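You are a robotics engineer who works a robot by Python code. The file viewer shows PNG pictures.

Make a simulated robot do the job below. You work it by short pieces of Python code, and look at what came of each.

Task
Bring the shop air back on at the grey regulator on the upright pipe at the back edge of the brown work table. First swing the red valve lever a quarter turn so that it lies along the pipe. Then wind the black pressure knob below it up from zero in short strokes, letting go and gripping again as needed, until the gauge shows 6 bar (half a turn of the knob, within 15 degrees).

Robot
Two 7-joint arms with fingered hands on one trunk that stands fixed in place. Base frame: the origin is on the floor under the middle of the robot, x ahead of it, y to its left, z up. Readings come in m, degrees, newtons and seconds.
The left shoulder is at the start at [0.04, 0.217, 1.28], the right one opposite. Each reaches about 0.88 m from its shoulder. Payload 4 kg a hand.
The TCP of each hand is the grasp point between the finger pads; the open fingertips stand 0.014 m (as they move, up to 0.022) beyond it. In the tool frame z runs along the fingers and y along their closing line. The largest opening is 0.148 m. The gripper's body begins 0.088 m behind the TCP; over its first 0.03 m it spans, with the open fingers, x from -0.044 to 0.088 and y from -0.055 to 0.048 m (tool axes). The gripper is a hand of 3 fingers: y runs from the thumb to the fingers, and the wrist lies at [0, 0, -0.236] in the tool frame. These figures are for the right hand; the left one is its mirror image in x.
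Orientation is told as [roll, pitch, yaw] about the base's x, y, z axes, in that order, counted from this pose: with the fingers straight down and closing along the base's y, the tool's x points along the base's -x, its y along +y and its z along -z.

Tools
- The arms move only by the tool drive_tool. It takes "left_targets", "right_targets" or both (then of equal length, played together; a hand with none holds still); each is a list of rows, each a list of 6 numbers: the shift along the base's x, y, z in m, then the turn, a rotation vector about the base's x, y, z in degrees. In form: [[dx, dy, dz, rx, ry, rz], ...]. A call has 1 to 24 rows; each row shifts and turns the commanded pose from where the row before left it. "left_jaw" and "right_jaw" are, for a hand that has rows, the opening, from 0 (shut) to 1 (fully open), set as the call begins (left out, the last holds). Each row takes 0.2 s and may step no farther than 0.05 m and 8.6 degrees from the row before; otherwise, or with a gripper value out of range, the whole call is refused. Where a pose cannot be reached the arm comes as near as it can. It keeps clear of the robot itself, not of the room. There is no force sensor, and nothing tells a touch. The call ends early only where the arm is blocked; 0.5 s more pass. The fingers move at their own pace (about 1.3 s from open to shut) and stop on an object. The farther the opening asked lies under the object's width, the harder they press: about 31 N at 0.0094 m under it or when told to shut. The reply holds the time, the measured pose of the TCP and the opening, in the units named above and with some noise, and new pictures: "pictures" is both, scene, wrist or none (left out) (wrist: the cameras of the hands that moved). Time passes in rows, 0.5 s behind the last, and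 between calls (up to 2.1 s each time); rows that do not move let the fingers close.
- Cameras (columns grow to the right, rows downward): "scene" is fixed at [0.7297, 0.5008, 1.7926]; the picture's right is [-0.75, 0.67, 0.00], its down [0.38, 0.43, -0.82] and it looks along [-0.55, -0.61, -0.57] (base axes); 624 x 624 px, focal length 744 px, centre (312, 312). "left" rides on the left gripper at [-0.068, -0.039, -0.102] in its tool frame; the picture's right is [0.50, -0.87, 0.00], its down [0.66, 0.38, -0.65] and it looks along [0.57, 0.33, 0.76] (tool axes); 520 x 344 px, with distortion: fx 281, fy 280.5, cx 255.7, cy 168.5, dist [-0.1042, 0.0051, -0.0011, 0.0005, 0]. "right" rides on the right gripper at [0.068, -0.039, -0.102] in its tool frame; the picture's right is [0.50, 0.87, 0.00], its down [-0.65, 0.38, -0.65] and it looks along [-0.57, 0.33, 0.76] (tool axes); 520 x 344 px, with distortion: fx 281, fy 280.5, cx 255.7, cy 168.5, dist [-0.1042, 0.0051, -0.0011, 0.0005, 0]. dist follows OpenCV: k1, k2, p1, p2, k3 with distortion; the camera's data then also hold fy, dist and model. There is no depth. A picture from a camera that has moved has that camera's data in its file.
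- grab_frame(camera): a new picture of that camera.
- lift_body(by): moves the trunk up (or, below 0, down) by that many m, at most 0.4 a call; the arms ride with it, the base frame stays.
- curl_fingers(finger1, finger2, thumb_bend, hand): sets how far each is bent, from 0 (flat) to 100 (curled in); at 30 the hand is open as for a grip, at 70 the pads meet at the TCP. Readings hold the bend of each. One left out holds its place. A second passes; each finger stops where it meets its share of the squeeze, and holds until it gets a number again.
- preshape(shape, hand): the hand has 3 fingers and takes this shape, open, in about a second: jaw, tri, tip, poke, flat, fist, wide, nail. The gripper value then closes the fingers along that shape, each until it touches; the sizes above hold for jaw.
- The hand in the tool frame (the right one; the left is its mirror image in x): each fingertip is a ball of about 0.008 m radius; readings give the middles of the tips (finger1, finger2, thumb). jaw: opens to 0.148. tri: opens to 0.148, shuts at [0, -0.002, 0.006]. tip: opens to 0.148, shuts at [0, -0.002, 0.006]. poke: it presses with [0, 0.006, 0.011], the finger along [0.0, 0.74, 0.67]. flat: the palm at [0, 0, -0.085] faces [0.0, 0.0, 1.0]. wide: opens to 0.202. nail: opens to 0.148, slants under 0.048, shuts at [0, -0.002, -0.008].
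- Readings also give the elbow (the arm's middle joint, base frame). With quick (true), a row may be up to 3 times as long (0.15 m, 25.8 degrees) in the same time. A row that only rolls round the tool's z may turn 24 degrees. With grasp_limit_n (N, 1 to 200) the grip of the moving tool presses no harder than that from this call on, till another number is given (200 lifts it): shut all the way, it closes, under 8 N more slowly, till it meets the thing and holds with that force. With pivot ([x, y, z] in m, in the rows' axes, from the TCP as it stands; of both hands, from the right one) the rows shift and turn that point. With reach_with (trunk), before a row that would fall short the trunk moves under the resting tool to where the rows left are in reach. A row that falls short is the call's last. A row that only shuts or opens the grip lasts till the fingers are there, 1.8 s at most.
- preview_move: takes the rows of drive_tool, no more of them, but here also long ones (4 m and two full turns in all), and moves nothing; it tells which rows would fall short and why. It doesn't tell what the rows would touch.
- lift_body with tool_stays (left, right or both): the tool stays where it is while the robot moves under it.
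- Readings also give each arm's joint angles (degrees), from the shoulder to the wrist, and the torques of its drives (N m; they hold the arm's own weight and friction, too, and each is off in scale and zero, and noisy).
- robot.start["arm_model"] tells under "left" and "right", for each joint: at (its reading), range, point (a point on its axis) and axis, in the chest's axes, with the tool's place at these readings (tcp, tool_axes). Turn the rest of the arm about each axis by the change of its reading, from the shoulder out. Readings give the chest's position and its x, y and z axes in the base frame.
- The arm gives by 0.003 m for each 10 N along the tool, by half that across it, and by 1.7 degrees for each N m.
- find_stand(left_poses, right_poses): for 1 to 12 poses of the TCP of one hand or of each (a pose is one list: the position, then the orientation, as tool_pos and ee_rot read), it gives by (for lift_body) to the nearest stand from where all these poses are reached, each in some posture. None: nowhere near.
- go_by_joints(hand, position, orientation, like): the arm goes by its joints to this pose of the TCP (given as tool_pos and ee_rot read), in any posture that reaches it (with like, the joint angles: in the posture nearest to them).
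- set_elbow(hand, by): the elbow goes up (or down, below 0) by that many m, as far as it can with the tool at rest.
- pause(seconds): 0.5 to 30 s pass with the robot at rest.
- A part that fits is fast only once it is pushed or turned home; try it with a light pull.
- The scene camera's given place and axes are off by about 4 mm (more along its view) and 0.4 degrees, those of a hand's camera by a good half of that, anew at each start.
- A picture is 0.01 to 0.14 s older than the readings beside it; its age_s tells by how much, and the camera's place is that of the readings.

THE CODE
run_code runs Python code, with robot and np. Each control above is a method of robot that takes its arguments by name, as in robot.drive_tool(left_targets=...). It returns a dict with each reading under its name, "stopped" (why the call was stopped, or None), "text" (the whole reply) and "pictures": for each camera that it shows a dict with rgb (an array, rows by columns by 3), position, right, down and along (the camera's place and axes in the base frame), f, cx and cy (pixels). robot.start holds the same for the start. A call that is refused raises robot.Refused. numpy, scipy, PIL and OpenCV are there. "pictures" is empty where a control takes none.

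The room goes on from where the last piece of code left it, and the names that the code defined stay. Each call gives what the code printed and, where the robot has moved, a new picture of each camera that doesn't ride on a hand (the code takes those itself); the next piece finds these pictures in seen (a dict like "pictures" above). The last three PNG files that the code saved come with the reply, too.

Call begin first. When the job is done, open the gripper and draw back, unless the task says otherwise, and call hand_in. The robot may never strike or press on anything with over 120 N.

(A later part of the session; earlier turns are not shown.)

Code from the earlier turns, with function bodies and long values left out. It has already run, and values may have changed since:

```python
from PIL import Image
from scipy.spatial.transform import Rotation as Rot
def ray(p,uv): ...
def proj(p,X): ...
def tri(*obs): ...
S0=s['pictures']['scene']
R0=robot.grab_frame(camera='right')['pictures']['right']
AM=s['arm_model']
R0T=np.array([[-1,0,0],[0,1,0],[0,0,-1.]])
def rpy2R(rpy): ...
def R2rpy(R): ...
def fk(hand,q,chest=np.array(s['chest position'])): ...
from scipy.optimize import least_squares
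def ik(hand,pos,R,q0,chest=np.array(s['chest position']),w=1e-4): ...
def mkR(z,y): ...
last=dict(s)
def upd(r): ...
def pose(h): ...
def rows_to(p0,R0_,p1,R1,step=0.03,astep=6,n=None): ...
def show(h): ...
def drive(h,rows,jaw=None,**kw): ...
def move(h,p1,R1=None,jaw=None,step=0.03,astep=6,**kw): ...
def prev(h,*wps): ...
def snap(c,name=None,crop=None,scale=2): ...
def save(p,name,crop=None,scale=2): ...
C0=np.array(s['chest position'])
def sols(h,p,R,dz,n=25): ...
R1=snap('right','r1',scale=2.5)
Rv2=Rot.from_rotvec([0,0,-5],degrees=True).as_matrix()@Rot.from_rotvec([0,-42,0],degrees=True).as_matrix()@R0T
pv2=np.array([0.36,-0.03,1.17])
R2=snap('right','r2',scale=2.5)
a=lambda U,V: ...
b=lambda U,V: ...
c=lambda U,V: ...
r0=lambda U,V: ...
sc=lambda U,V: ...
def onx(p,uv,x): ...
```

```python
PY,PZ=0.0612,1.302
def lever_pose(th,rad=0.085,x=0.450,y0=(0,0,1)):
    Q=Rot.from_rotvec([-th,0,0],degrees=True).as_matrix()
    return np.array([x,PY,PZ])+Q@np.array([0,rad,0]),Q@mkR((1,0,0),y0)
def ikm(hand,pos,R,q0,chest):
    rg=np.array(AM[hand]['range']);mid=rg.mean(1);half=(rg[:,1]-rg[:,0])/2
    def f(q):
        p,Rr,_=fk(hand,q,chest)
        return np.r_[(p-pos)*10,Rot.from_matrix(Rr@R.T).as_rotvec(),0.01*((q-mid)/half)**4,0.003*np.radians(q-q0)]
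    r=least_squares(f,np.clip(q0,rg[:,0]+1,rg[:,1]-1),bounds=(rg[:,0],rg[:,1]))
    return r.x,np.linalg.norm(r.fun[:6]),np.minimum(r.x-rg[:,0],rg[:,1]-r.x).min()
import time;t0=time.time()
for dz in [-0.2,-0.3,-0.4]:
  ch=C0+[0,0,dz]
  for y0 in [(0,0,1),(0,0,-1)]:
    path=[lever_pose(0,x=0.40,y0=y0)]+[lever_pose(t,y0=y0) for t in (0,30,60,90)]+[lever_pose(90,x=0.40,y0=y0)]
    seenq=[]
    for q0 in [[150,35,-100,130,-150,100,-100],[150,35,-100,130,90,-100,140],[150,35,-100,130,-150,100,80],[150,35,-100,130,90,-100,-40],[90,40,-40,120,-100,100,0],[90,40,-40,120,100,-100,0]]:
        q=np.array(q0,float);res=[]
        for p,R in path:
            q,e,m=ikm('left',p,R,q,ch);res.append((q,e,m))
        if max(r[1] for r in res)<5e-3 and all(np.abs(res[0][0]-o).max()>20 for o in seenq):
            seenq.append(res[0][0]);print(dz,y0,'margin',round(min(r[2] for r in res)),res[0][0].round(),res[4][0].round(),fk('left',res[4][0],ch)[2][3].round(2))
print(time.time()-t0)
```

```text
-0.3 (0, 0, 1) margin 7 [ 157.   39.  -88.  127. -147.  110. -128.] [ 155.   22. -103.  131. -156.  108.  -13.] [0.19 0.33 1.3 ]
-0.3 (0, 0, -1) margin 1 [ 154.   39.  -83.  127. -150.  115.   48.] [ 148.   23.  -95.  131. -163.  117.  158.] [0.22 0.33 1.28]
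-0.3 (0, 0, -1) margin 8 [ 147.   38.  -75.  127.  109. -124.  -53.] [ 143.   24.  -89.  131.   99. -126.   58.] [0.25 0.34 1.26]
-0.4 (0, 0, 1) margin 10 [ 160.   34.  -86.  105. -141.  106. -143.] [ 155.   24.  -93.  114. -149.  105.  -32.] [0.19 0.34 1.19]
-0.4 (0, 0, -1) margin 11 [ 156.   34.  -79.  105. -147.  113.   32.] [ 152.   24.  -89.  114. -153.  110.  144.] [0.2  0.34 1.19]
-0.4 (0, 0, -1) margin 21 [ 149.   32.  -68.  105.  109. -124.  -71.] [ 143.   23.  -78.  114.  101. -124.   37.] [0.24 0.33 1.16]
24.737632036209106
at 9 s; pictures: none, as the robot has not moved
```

```python
Rp=Rot.from_rotvec([0,0,30],degrees=True).as_matrix()@Rot.from_rotvec([0,-45,0],degrees=True).as_matrix()@R0T
pp=np.array([0.36,-0.20,1.19])
prev('right',(pp,Rp))
move('right',pp,Rp)
r=upd(robot.lift_body(by=-0.18,tool_stays='both'));show('left');show('right');print(last['chest position'])
p,R=lever_pose(0,x=0.36)
prev('left',(p,R),lever_pose(0),lever_pose(30),lever_pose(60),lever_pose(90),lever_pose(90,x=0.38))
R3=snap('right','r3',scale=2)
```

```text
every row is in reach
right fingertips at the last pose, as now bent (base frame): [[0.299, -0.189, 1.138], [0.386, -0.139, 1.238], [0.404, -0.27, 1.188]]
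right pos [0.3599, -0.2016, 1.1923] z [ 0.614  0.356 -0.705] y [-0.502  0.865 -0.   ] w 0.1479 
  q [135.3, 62.5, -73.6, 130.5, -99.7, 101.4, 106.9] tq [8.17, -7.5, 2.83, -4.95, -0.47, -0.44, 0.02] elbow [0.1742, -0.527, 1.2277] stopped None t 11.4
left pos [0.2685, 0.1599, 1.2818] z [ 0.    -0.003 -1.   ] y [-0.002  1.    -0.003] w 0.1483 
  q [167.1, 25.6, -112.0, 78.8, -98.4, 163.7, -107.4] tq [6.69, -2.94, 2.11, -4.29, 0.09, -0.07, -0.01] elbow [0.1276, 0.3477, 1.3628] stopped None t 12.8
right pos [0.3587, -0.2016, 1.195] z [ 0.613  0.357 -0.705] y [-0.503  0.865  0.001] w 0.1479 
  q [141.3, 58.4, -75.5, 121.0, -98.1, 106.2, 101.0] tq [7.56, -7.52, 2.43, -4.37, -0.51, -0.62, 0.02] elbow [0.1694, -0.5132, 1.2057] stopped None t 12.8
[0.0019, -0.0014, 1.0327]
left hand would fall short: row 6 (row 6: joint 4 at its end (1 is at the shoulder); short by 0.012 m and 0.0 degrees; the last pose is in reach with the trunk moved by -0.1 m; with reach_with the robot looks for a place from which the rows are in reach)
left fingertips at the last pose, as now bent (base frame): [[0.385, 0.104, 1.289], [0.385, 0.104, 1.147], [0.385, -0.019, 1.218]]
at 13 s; pictures: scene, r3.png
```

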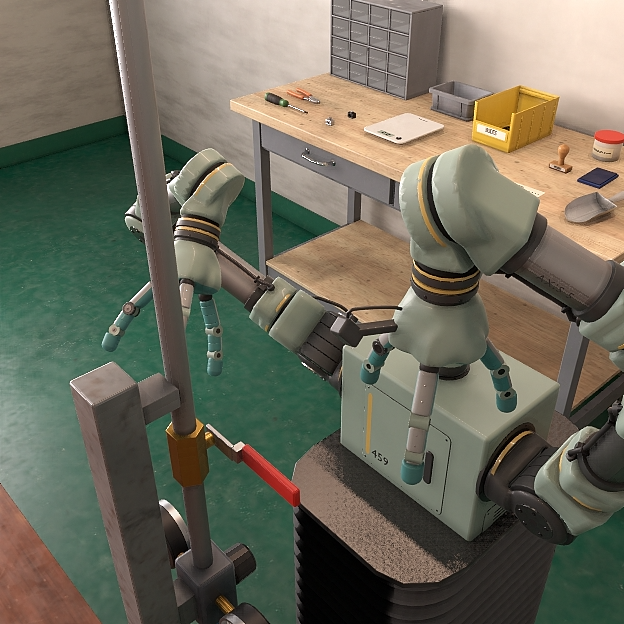

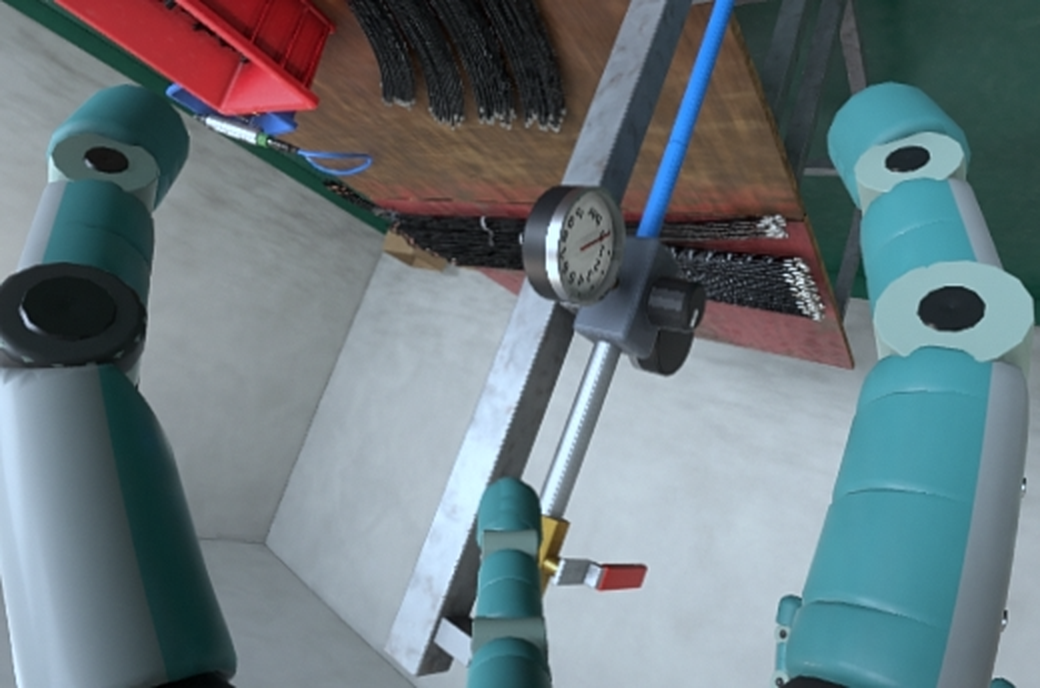

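```python
p,R=lever_pose(0,x=0.36)
rows=rows_to(*pose('left'),p,R)
print(len(rows),robot.preview_move(left_targets=rows)['text'])
move('left',p,R,jaw=0.4)
r=upd(robot.lift_body(by=-0.12,tool_stays='both'));show('left');show('right');print(last['chest position'],last['left_fingertips'])
L1=snap('left','l1');R4=snap('right','r4')
```

```text
21 every row is in reach
left fingertips at the last pose, as now bent (base frame): [[0.366, 0.076, 1.345], [0.366, 0.218, 1.345], [0.366, 0.147, 1.222]]
left pos [0.3597, 0.1465, 1.3019] z [ 1.    -0.002  0.002] y [-0.002 -0.002  1.   ] w 0.0597 
  q [161.5, 39.6, -87.8, 139.4, -145.4, 115.8, -119.7] tq [3.74, -3.69, 2.58, -5.31, -0.97, -0.46, -0.02] elbow [0.1323, 0.4285, 1.3164] stopped None t 17.7
left pos [0.3601, 0.1468, 1.3038] z [ 1.    -0.002 -0.   ] y [-0.    -0.002  1.   ] w 0.0597 
  q [165.5, 36.9, -86.4, 114.3, -138.0, 109.4, -138.2] tq [4.07, -3.75, 1.99, -4.87, -0.94, -0.6, 0.06] elbow [0.1135, 0.4083, 1.2126] stopped None t 20.0
right pos [0.3585, -0.2015, 1.1954] z [ 0.611  0.357 -0.707] y [-0.502  0.865  0.002] w 0.1479 
  q [152.9, 47.3, -80.4, 94.3, -99.9, 119.6, 82.7] tq [7.55, -7.56, 1.99, -3.94, -0.42, -0.56, -0.02] elbow [0.158, -0.4657, 1.1544] stopped None t 20.0
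[0.0024, -0.0007, 0.9125] [[-0.0316, 0.0196, 0.006], [0.0324, 0.0192, 0.0057], [0.0001, -0.038, 0.0059]]
at 20 s; pictures: scene, l1.png, r4.png
```

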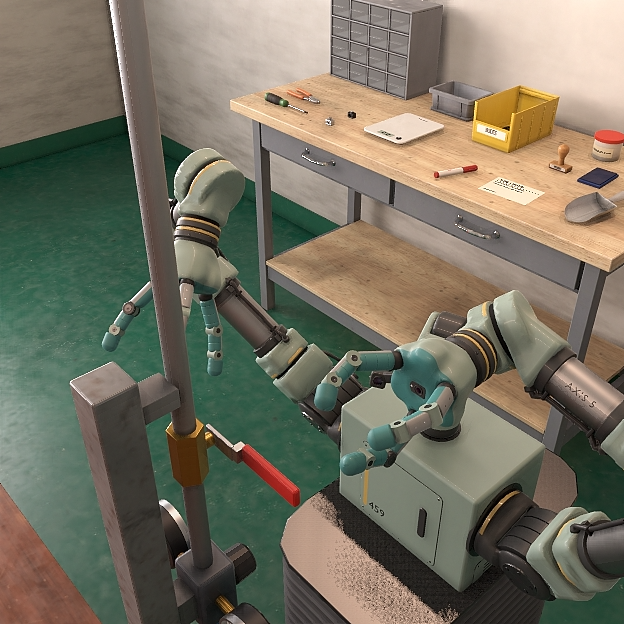

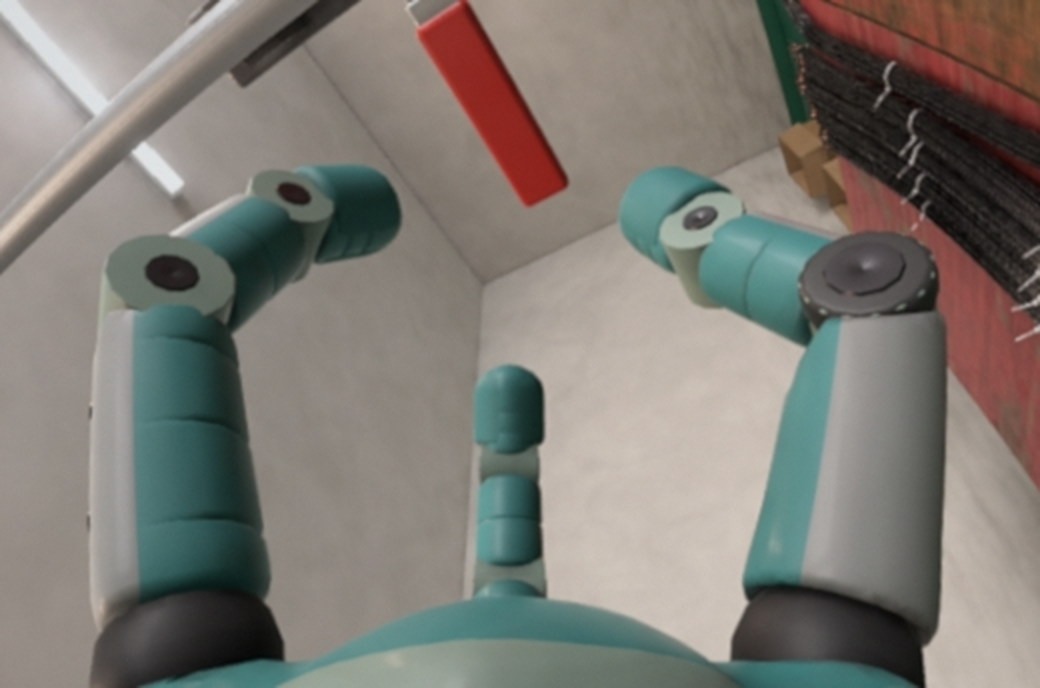

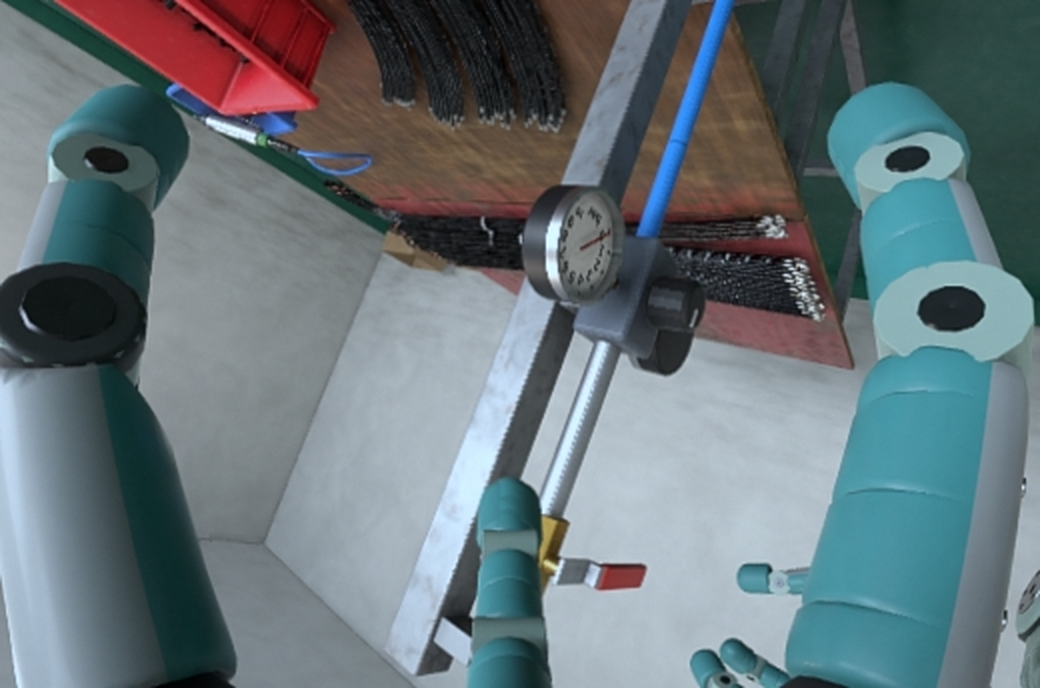

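```python
from PIL import ImageDraw
def overlay(p,polys,name,crop=None,scale=4):
    im=Image.fromarray(p['rgb']);x0,y0=(crop[:2] if crop else (0,0))
    if crop: im=im.crop(crop)
    im=im.resize((int(im.width*scale),int(im.height*scale)),Image.LANCZOS);d=ImageDraw.Draw(im)
    for P in polys:
        uv=(proj(p,np.array(P,float))-[x0,y0])*scale
        d.line([tuple(u) for u in uv],fill=(0,255,0),width=1)
    im.save(name+'.png')
def circ(c,r,n=32): return [[c[0],c[1]+r*np.cos(t),c[2]+r*np.sin(t)] for t in np.linspace(0,2*np.pi,n+1)]
lev=[[0.451,0.099,1.292],[0.451,0.172,1.292],[0.451,0.172,1.312],[0.451,0.099,1.312],[0.451,0.099,1.292]]
model=[lev,[[0.44,PY,PZ],[0.492,PY,PZ]],[[0.492,PY,1.0],[0.492,PY,1.2],[0.492,PY,1.3],[0.492,PY,1.4],[0.492,PY,1.5]],circ([0.435,PY,1.102],0.016),circ([0.467,PY,1.102],0.019)]
overlay(L1,model,'a',(120,0,340,130),5)
overlay(R4,model,'b',(240,110,380,330),5)
overlay(S0,model,'c',(140,400,320,620),5)
```

```text
at 20 s; pictures: a.png, b.png, c.png
```

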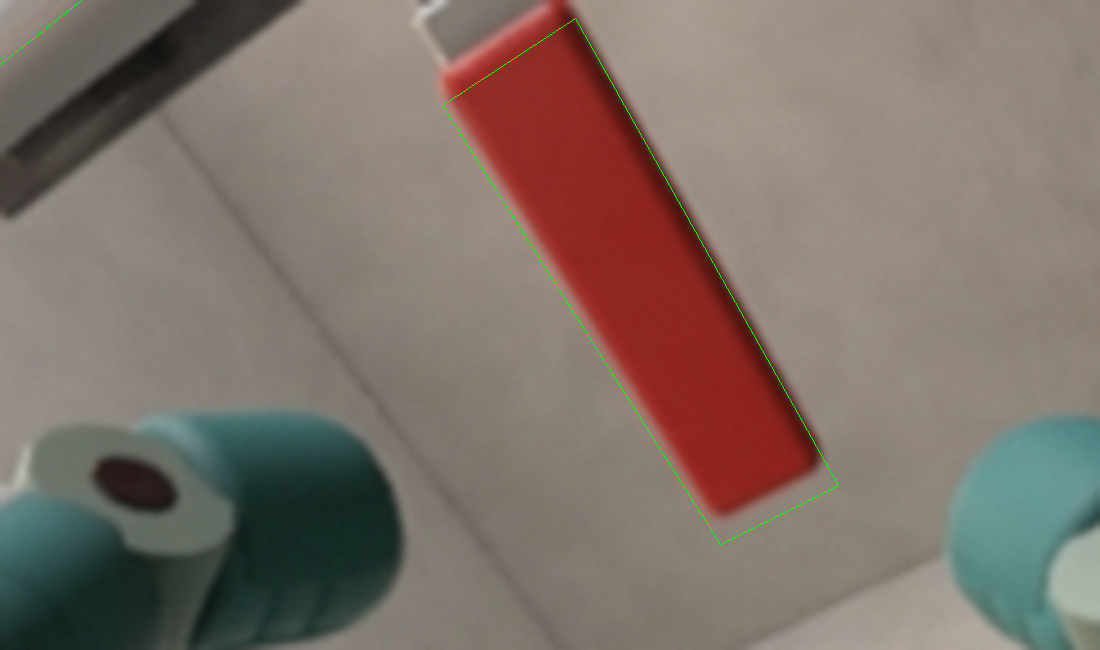

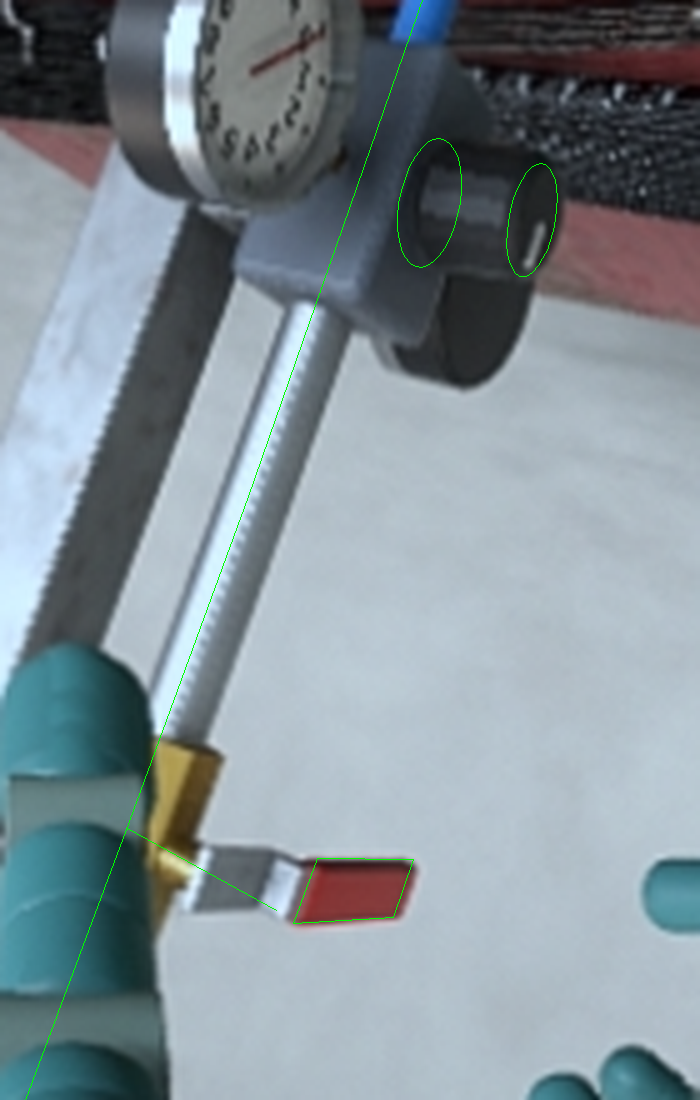

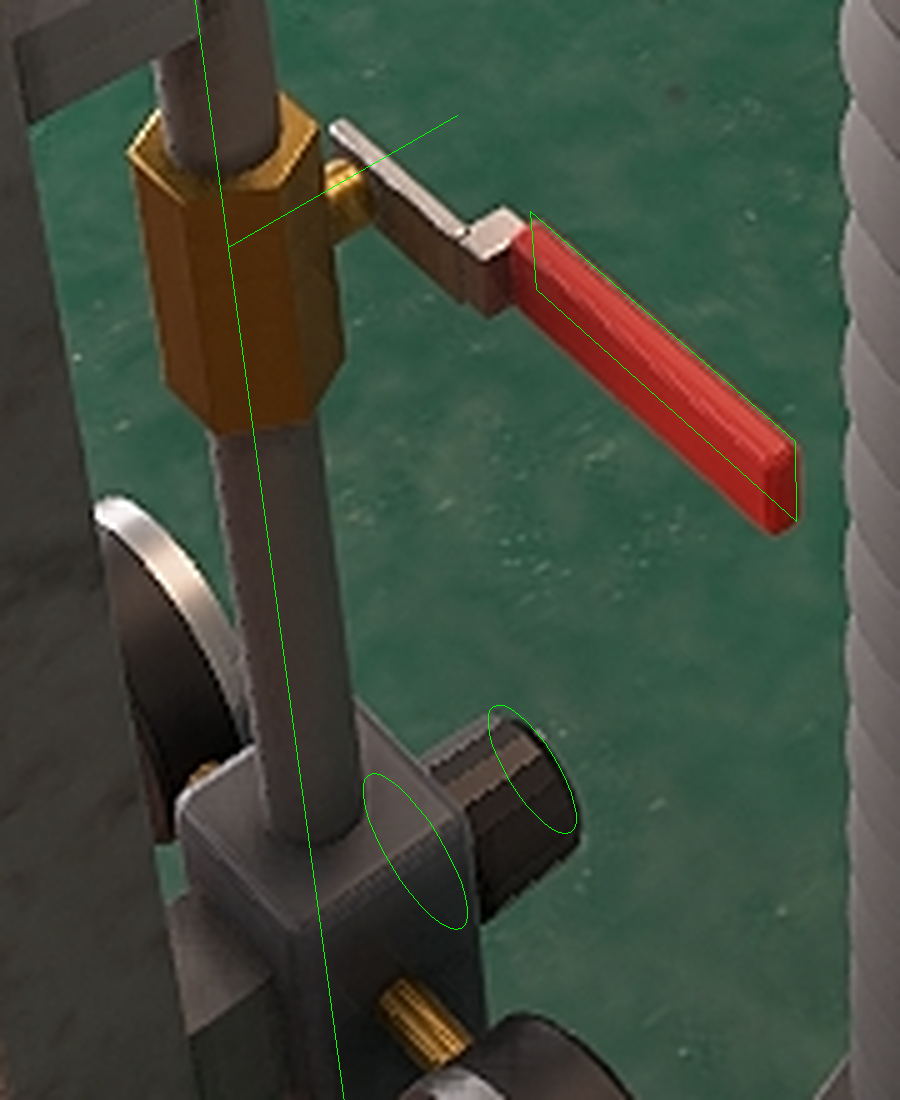

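```python
PY,PZ=0.060,1.3015
def lever_pose(th,rad=0.076,x=0.449,off=0.005):
    Q=Rot.from_rotvec([-th,0,0],degrees=True).as_matrix()
    return np.array([x,PY,PZ])+Q@np.array([0,rad,off]),Q@mkR((1,0,0),(0,0,1))
prev('left',lever_pose(0),*[lever_pose(t) for t in (15,30,45,60,75,90)],lever_pose(90,x=0.37))
move('left',*lever_pose(0,x=0.41),jaw=0.45,step=0.015)
move('left',*lever_pose(0),step=0.008)
L2=snap('left','l2');R5=snap('right','r5',(230,220,430,344),5);S=snap('scene','sc',(160,360,400,560),4)
```

```text
every row is in reach
left fingertips at the last pose, as now bent (base frame): [[0.375, 0.084, 1.258], [0.375, 0.084, 1.193], [0.375, 0.027, 1.226]]
left pos [0.4099, 0.1356, 1.306] z [ 1.    -0.002 -0.   ] y [-0.    -0.002  1.   ] w 0.0673 
  q [160.5, 34.5, -88.4, 110.5, -141.5, 104.7, -136.6] tq [5.85, -2.52, 3.04, -4.96, -0.81, -0.51, -0.07] elbow [0.1469, 0.4014, 1.2125] stopped None t 22.0
left pos [0.4495, 0.1374, 1.3062] z [1.    0.007 0.002] y [-0.002 -0.     1.   ] w 0.0673 
  q [156.7, 33.6, -90.0, 106.7, -143.7, 100.7, -136.6] tq [7.25, -3.56, 3.01, -5.12, -0.93, -0.46, 0.0] elbow [0.1701, 0.396, 1.2056] stopped None t 23.6
at 24 s; pictures: scene, l2.png, r5.png, sc.png
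```

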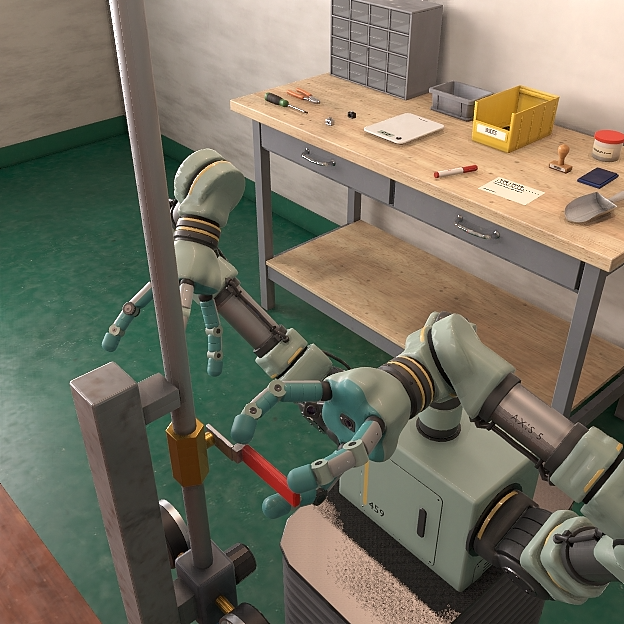

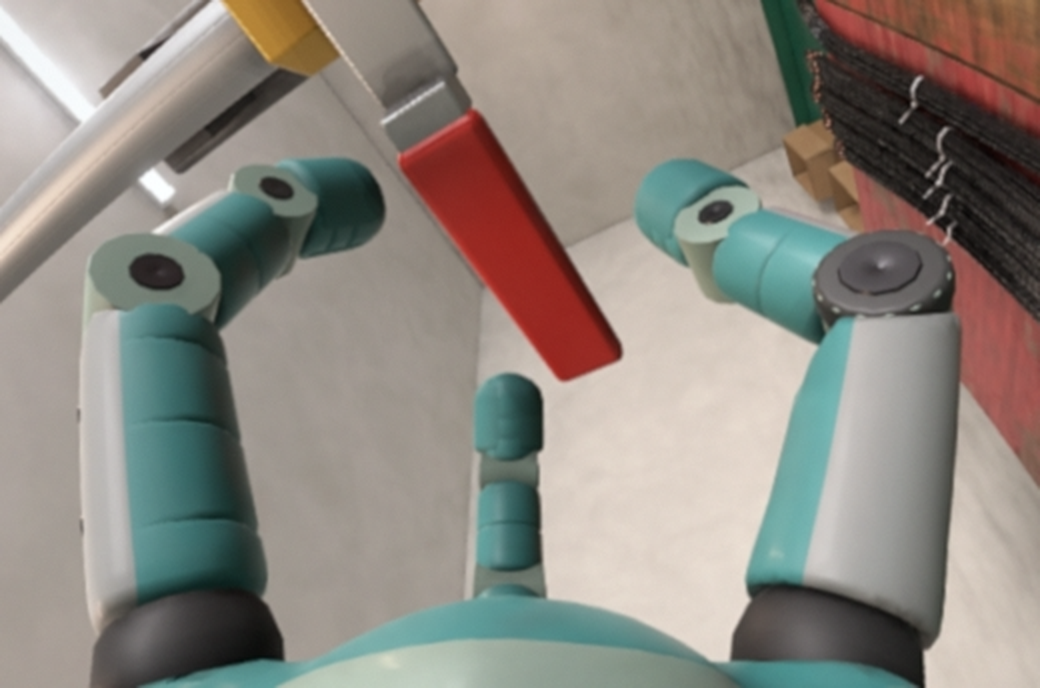

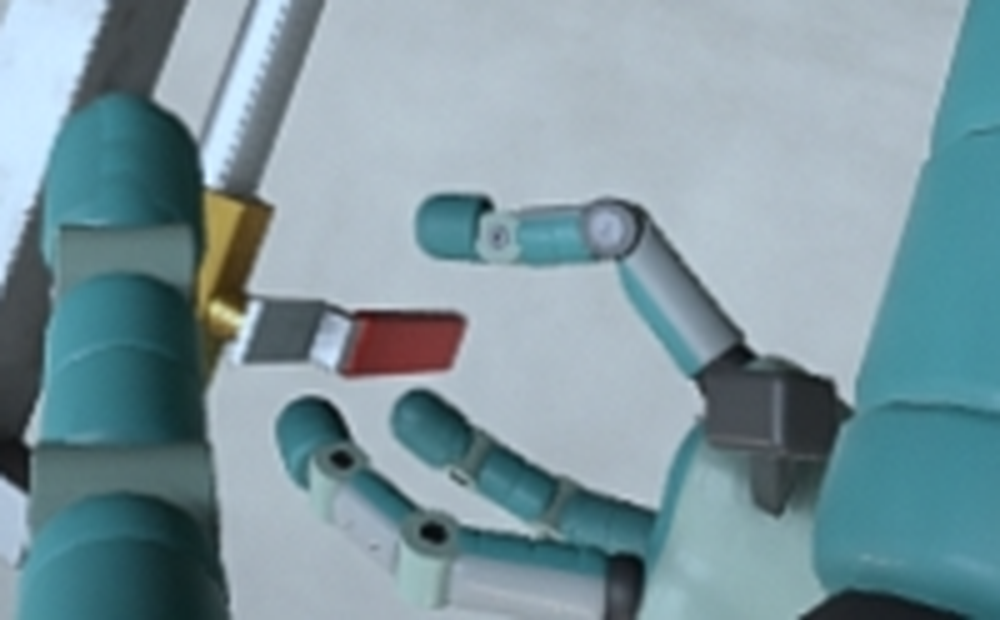

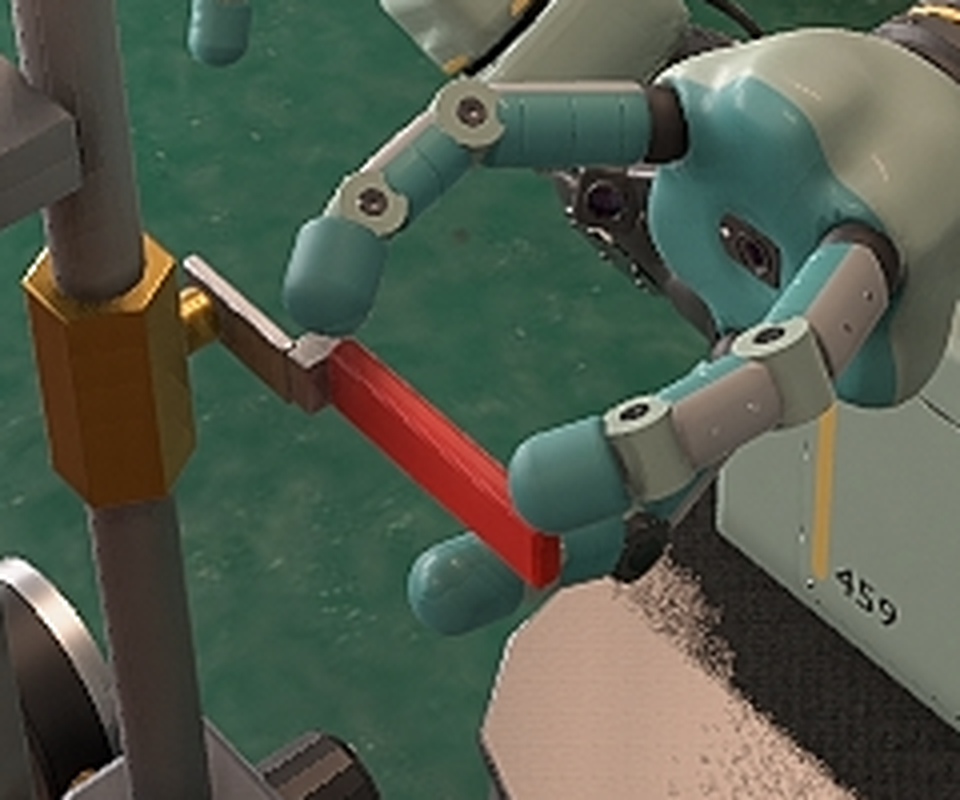

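```python
print(tri((L1,(263.8,103.6)),(L2,(281,190.3))),tri((L1,(284,92.6)),(L2,(311,176.5))),tri((L1,(209.4,17)),(L2,(200,81))))
print('tips',[ (pose('left')[0]+pose('left')[1]@np.array(t)).round(4) for t in last['left_fingertips']])
overlay(L2,model,'a',(150,20,370,220),4)
```

```text
(array([0.4584, 0.1715, 1.3114]), [0.0003, 0.0003]) (array([0.46  , 0.1717, 1.2935]), [0.0006, 0.0006]) (array([0.4618, 0.0984, 1.3126]), [0.0, 0.0])
tips [array([0.4556, 0.1015, 1.3266]), array([0.4551, 0.172 , 1.3277]), array([0.4556, 0.1374, 1.2653])]
at 24 s; pictures: a.png
```

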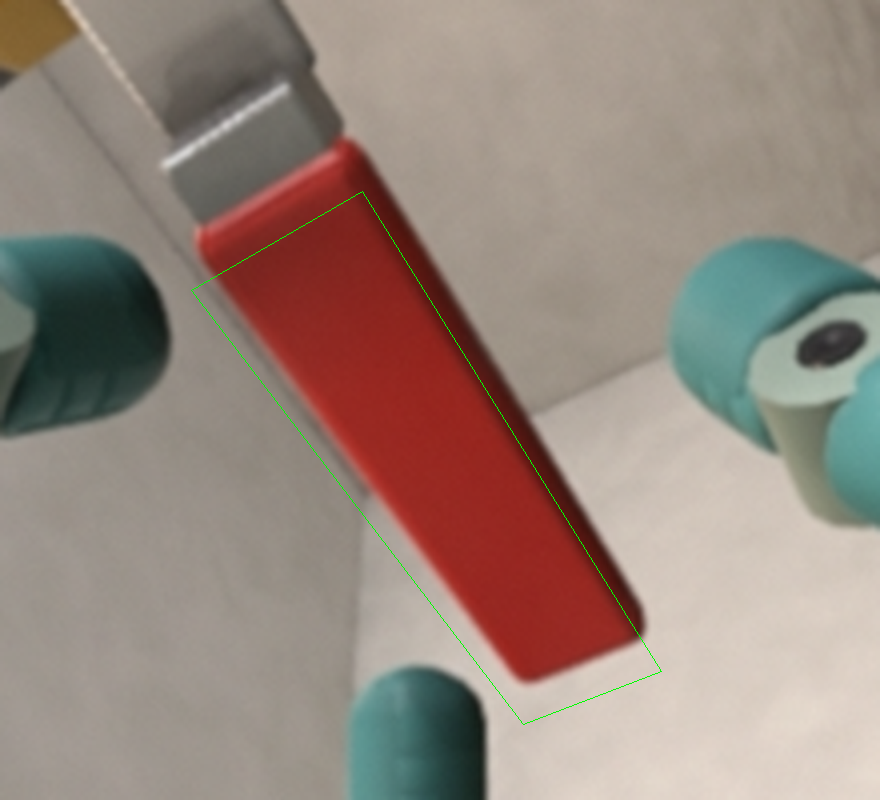

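```python
def tips(h): 
    p,R=pose(h);return [p+R@np.array(t) for t in last[h+'_fingertips']]
def ball(cam,c,r=0.008):
    v=c-cam['position'];v/=np.linalg.norm(v);u=np.cross(v,[0.3,0.5,0.8]);u/=np.linalg.norm(u);w=np.cross(v,u)
    return [c+r*(u*np.cos(t)+w*np.sin(t)) for t in np.linspace(0,2*np.pi,33)]
S=robot.grab_frame(camera='scene')['pictures']['scene']
overlay(L2,model+[ball(L2,t) for t in tips('left')],'a',(130,40,380,240),4)
overlay(R5,model+[ball(R5,t) for t in tips('left')],'b',(260,240,370,330),9)
overlay(S,model+[ball(S,t) for t in tips('left')],'c',(190,400,340,530),7)
```

```text
at 24 s; pictures: a.png, b.png, c.png
```

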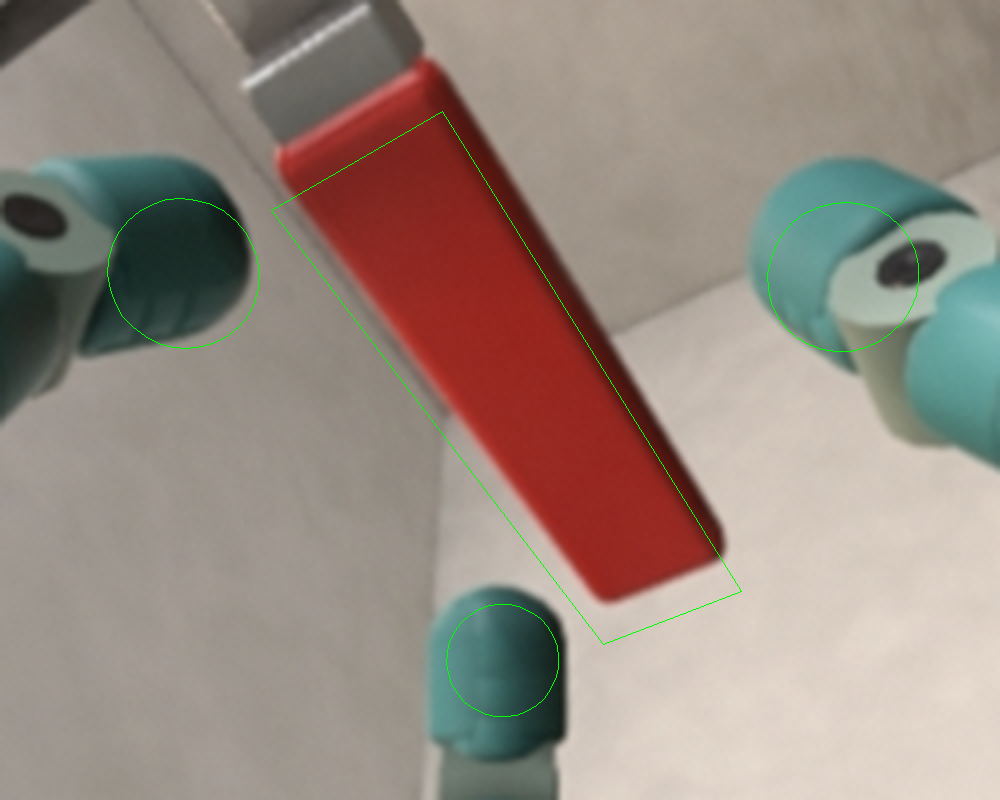

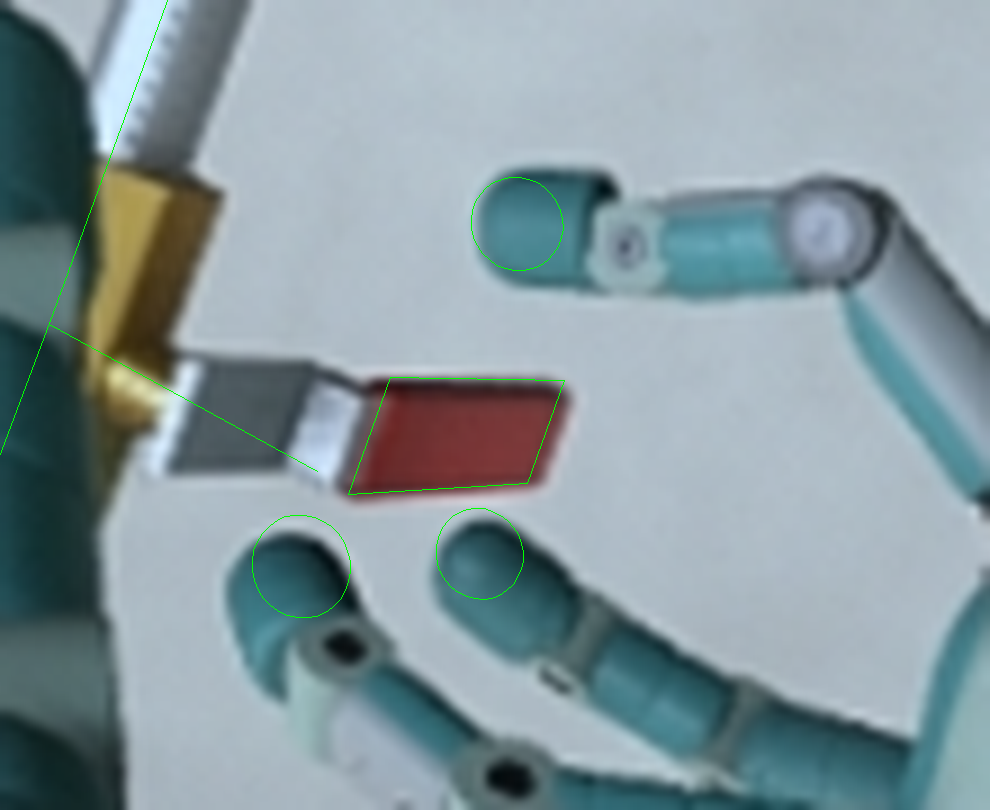

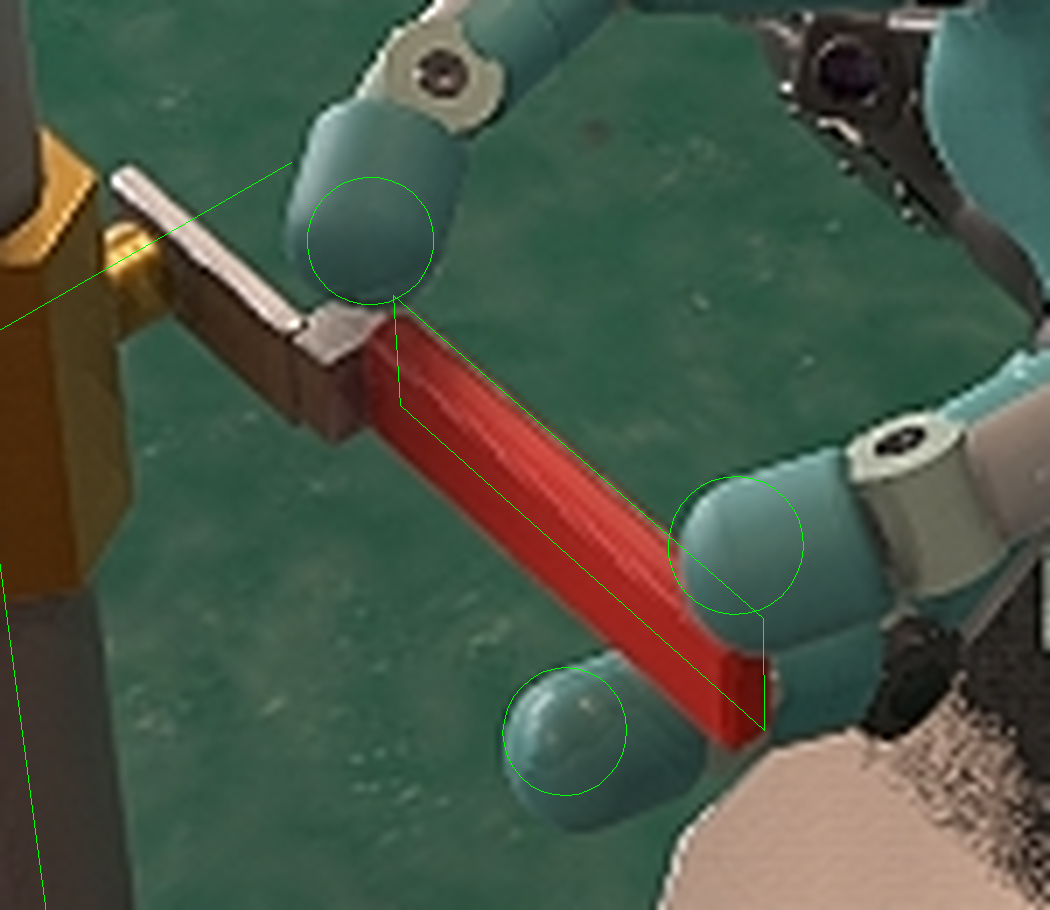

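```python
move('left',*lever_pose(0,x=0.4525))
r=drive('left',[[0]*6]*2,jaw=0.0,grasp_limit_n=20);show('left');print(last['left_fingertips'],last['left_bend'])
r=upd(robot.pause(seconds=0.6));show('left');print(last['left_fingertips'],last['left_bend'])
L3=snap('left','l2');R5=snap('right','r5',(230,220,430,344),5);S=snap('scene','sc',(160,360,400,560),4)
```

```text
left pos [0.4527, 0.1362, 1.3072] z [ 1.    -0.002 -0.   ] y [-0.    -0.002  1.   ] w 0.0673 
  q [156.3, 33.6, -89.8, 106.4, -143.6, 100.1, -136.8] tq [6.22, -3.63, 3.07, -5.08, -0.77, -0.64, -0.04] elbow [0.1714, 0.3926, 1.2086] stopped None t 24.5
left pos [0.452, 0.1361, 1.3093] z [ 1.    -0.002  0.002] y [-0.002  0.     1.   ] w 0.0168 
  q [156.3, 33.6, -89.8, 106.2, -143.6, 100.0, -136.9] tq [5.91, -3.99, 2.8, -4.44, -0.07, -0.05, -0.05] elbow [0.1714, 0.3926, 1.2086] stopped None t 27.0
[[-0.0075, 0.0068, 0.0085], [0.0101, 0.0071, 0.0071], [0.0004, -0.0262, 0.006]] [68.0, 67.0, 60.0]
left pos [0.4539, 0.1363, 1.3075] z [ 1.    -0.002 -0.002] y [ 0.002 -0.002  1.   ] w 0.0163 
  q [156.2, 33.6, -89.8, 106.1, -143.7, 99.9, -136.9] tq [7.69, -3.69, 3.63, -3.2, 0.07, 0.15, 0.04] elbow [0.1695, 0.3944, 1.2069] stopped None t 27.6
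[[-0.0042, 0.005, 0.0062], [0.0054, 0.0049, 0.0046], [-0.0005, -0.0215, 0.0049]] [71.0, 70.0, 61.0]
at 28 s; pictures: scene, l2.png, r5.png, sc.png
```

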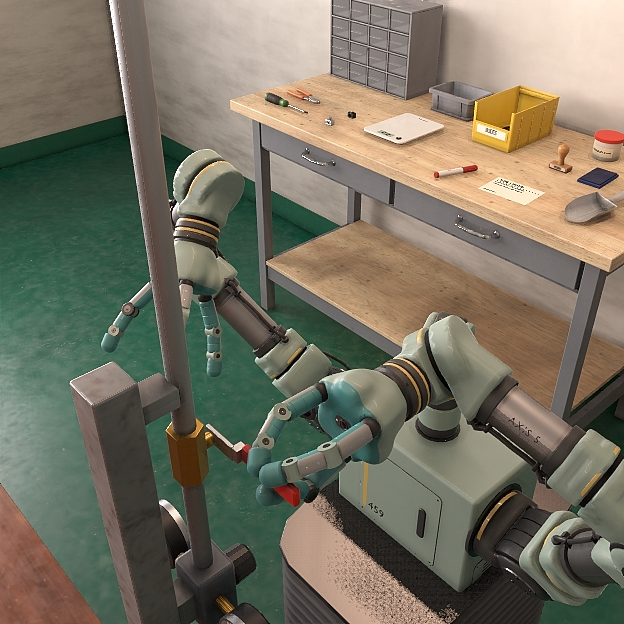

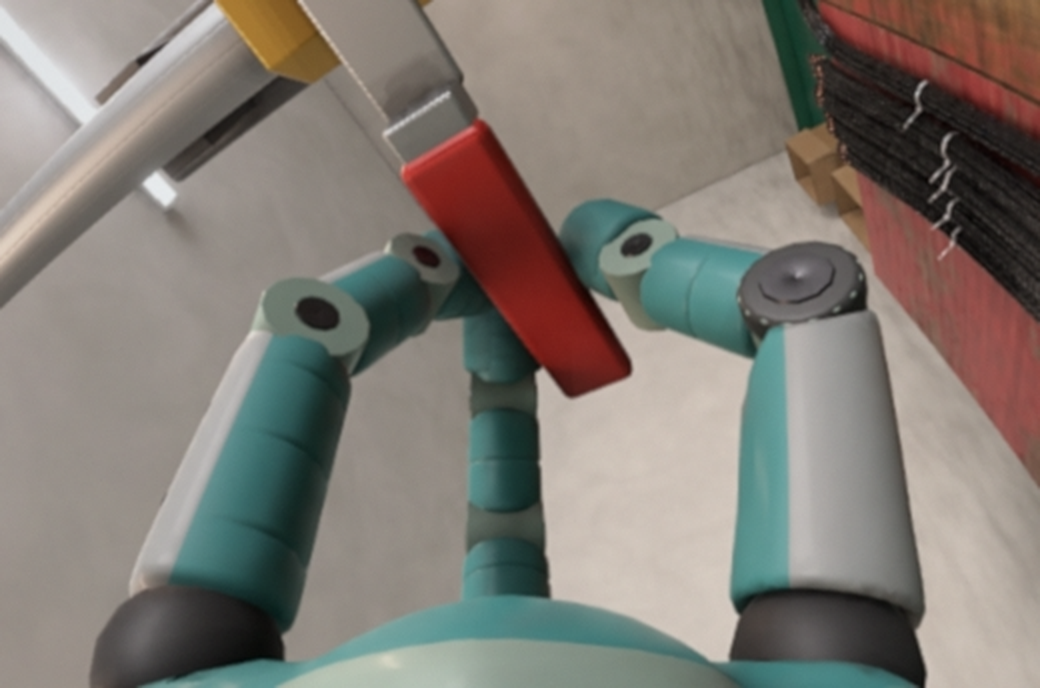

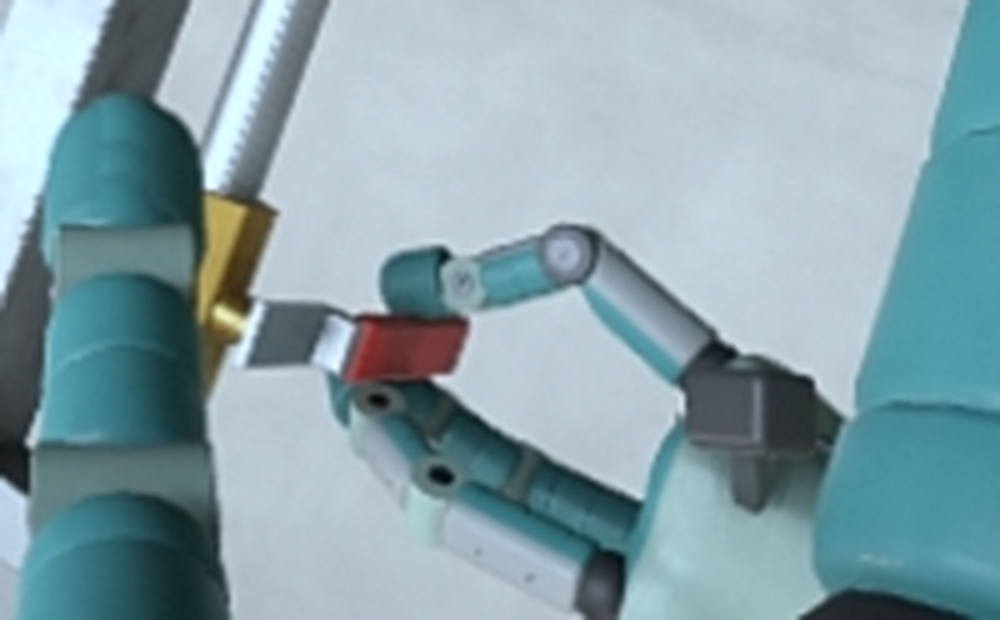

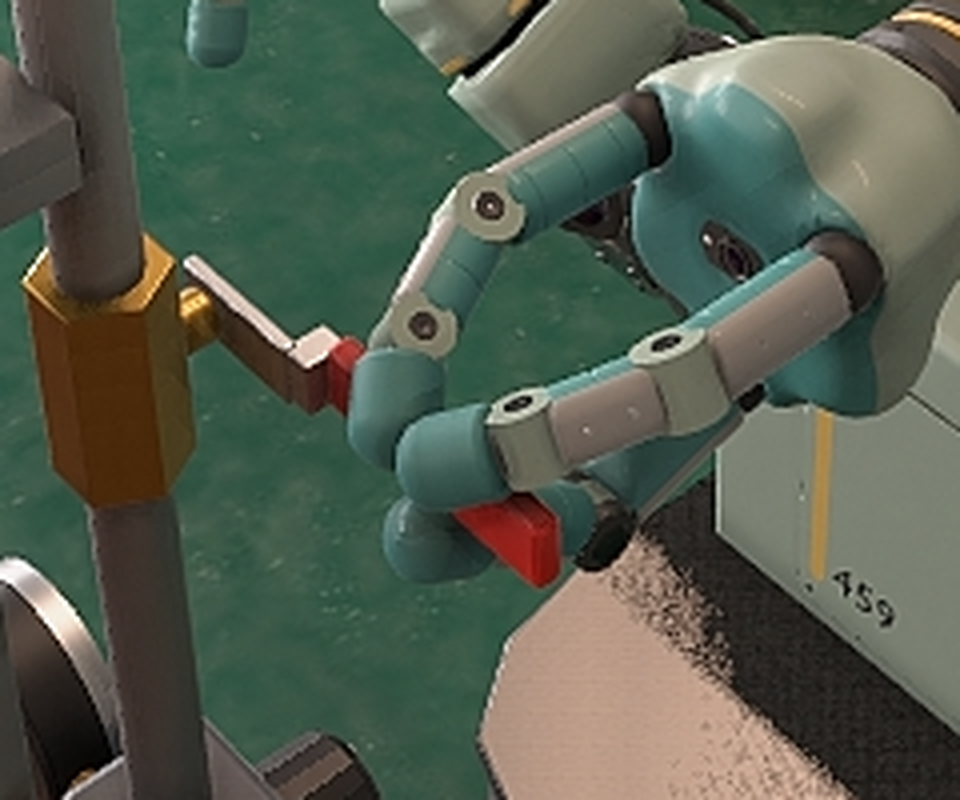

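```python
def jac(h,q):
    m=AM[h];R=np.eye(3);t=np.zeros(3);ax=[];pts=[]
    for i in range(7):
        a=np.array(m['axis'][i]);a=a/np.linalg.norm(a);p=np.array(m['point'][i])
        pts.append(R@p+t);ax.append(R@a)
        Ri=Rot.from_rotvec(a*np.radians(q[i]-m['at'][i])).as_matrix();t=R@(p-Ri@p)+t;R=R@Ri
    tcp=R@np.array(m['tcp'])+t
    return np.array([np.r_[np.cross(a,tcp-p),a] for a,p in zip(ax,pts)]).T
def wrench(h,tq0):
    J=jac(h,last[h+'_joint angles']);W=np.diag([1/.7,1/.7,1/.4,1/.4,1/.1,1/.1,1/.06])
    return np.linalg.lstsq(W@J.T,W@(np.array(last[h+'_joint torques'])-tq0),rcond=None)[0].round(2)
tq0=np.array([6.5,-3.6,3.05,-5.1,-0.85,-0.55,-0.02])
TH=0
def swing(th1,step=3):
    global TH
    n=int(np.ceil(abs(th1-TH)/step));ths=np.linspace(TH,th1,n+1);rows=[]
    for t0_,t1 in zip(ths[:-1],ths[1:]): rows+=rows_to(*lever_pose(t0_,x=.4525),*lever_pose(t1,x=.4525),n=1)
    r=drive('left',rows);TH=th1;show('left')
    print('  err',(pose('left')[0]-lever_pose(TH,x=.4525)[0]).round(4),'push',wrench('left',tq0),last['left_fingertips'])
print(wrench('left',tq0))
swing(3,1.5);swing(6,1.5)
L3=snap('left','l2');S=snap('scene','sc',(160,360,400,560),4)
```

```text
[-7.26  1.09 -5.86 -0.06 -0.39 -0.15]
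left pos [0.4548, 0.1371, 1.3078] z [ 1.    -0.001  0.005] y [-0.005  0.052  0.999] w 0.017 
  q [155.7, 33.7, -89.4, 106.6, -144.6, 100.4, -133.9] tq [5.54, -5.26, 3.47, -1.83, 1.56, 0.97, 0.15] elbow [0.172, 0.3914, 1.2068] stopped None t 28.5
  err [0.0023 0.0009 0.0053] push [-9.06 -1.73 -9.48 -0.18  0.24  0.2 ] [[-0.0047, 0.0068, 0.0062], [0.0048, 0.0072, 0.0054], [0.0001, -0.0211, 0.0041]]
left pos [0.4549, 0.1362, 1.3055] z [1.    0.001 0.01 ] y [-0.01   0.098  0.995] w 0.0158 
  q [155.3, 33.8, -89.0, 107.2, -145.5, 101.0, -131.0] tq [4.29, -5.09, 2.8, -0.03, 2.71, 1.6, 0.17] elbow [0.174, 0.3937, 1.2047] stopped None t 29.2
  err [0.0024 0.0001 0.007 ] push [-11.83   0.23 -16.66  -0.18  -0.28  -0.43] [[-0.0054, 0.0074, 0.0059], [0.004, 0.0097, 0.0059], [0.0, -0.0196, 0.0033]]
at 29 s; pictures: scene, l2.png, sc.png
```

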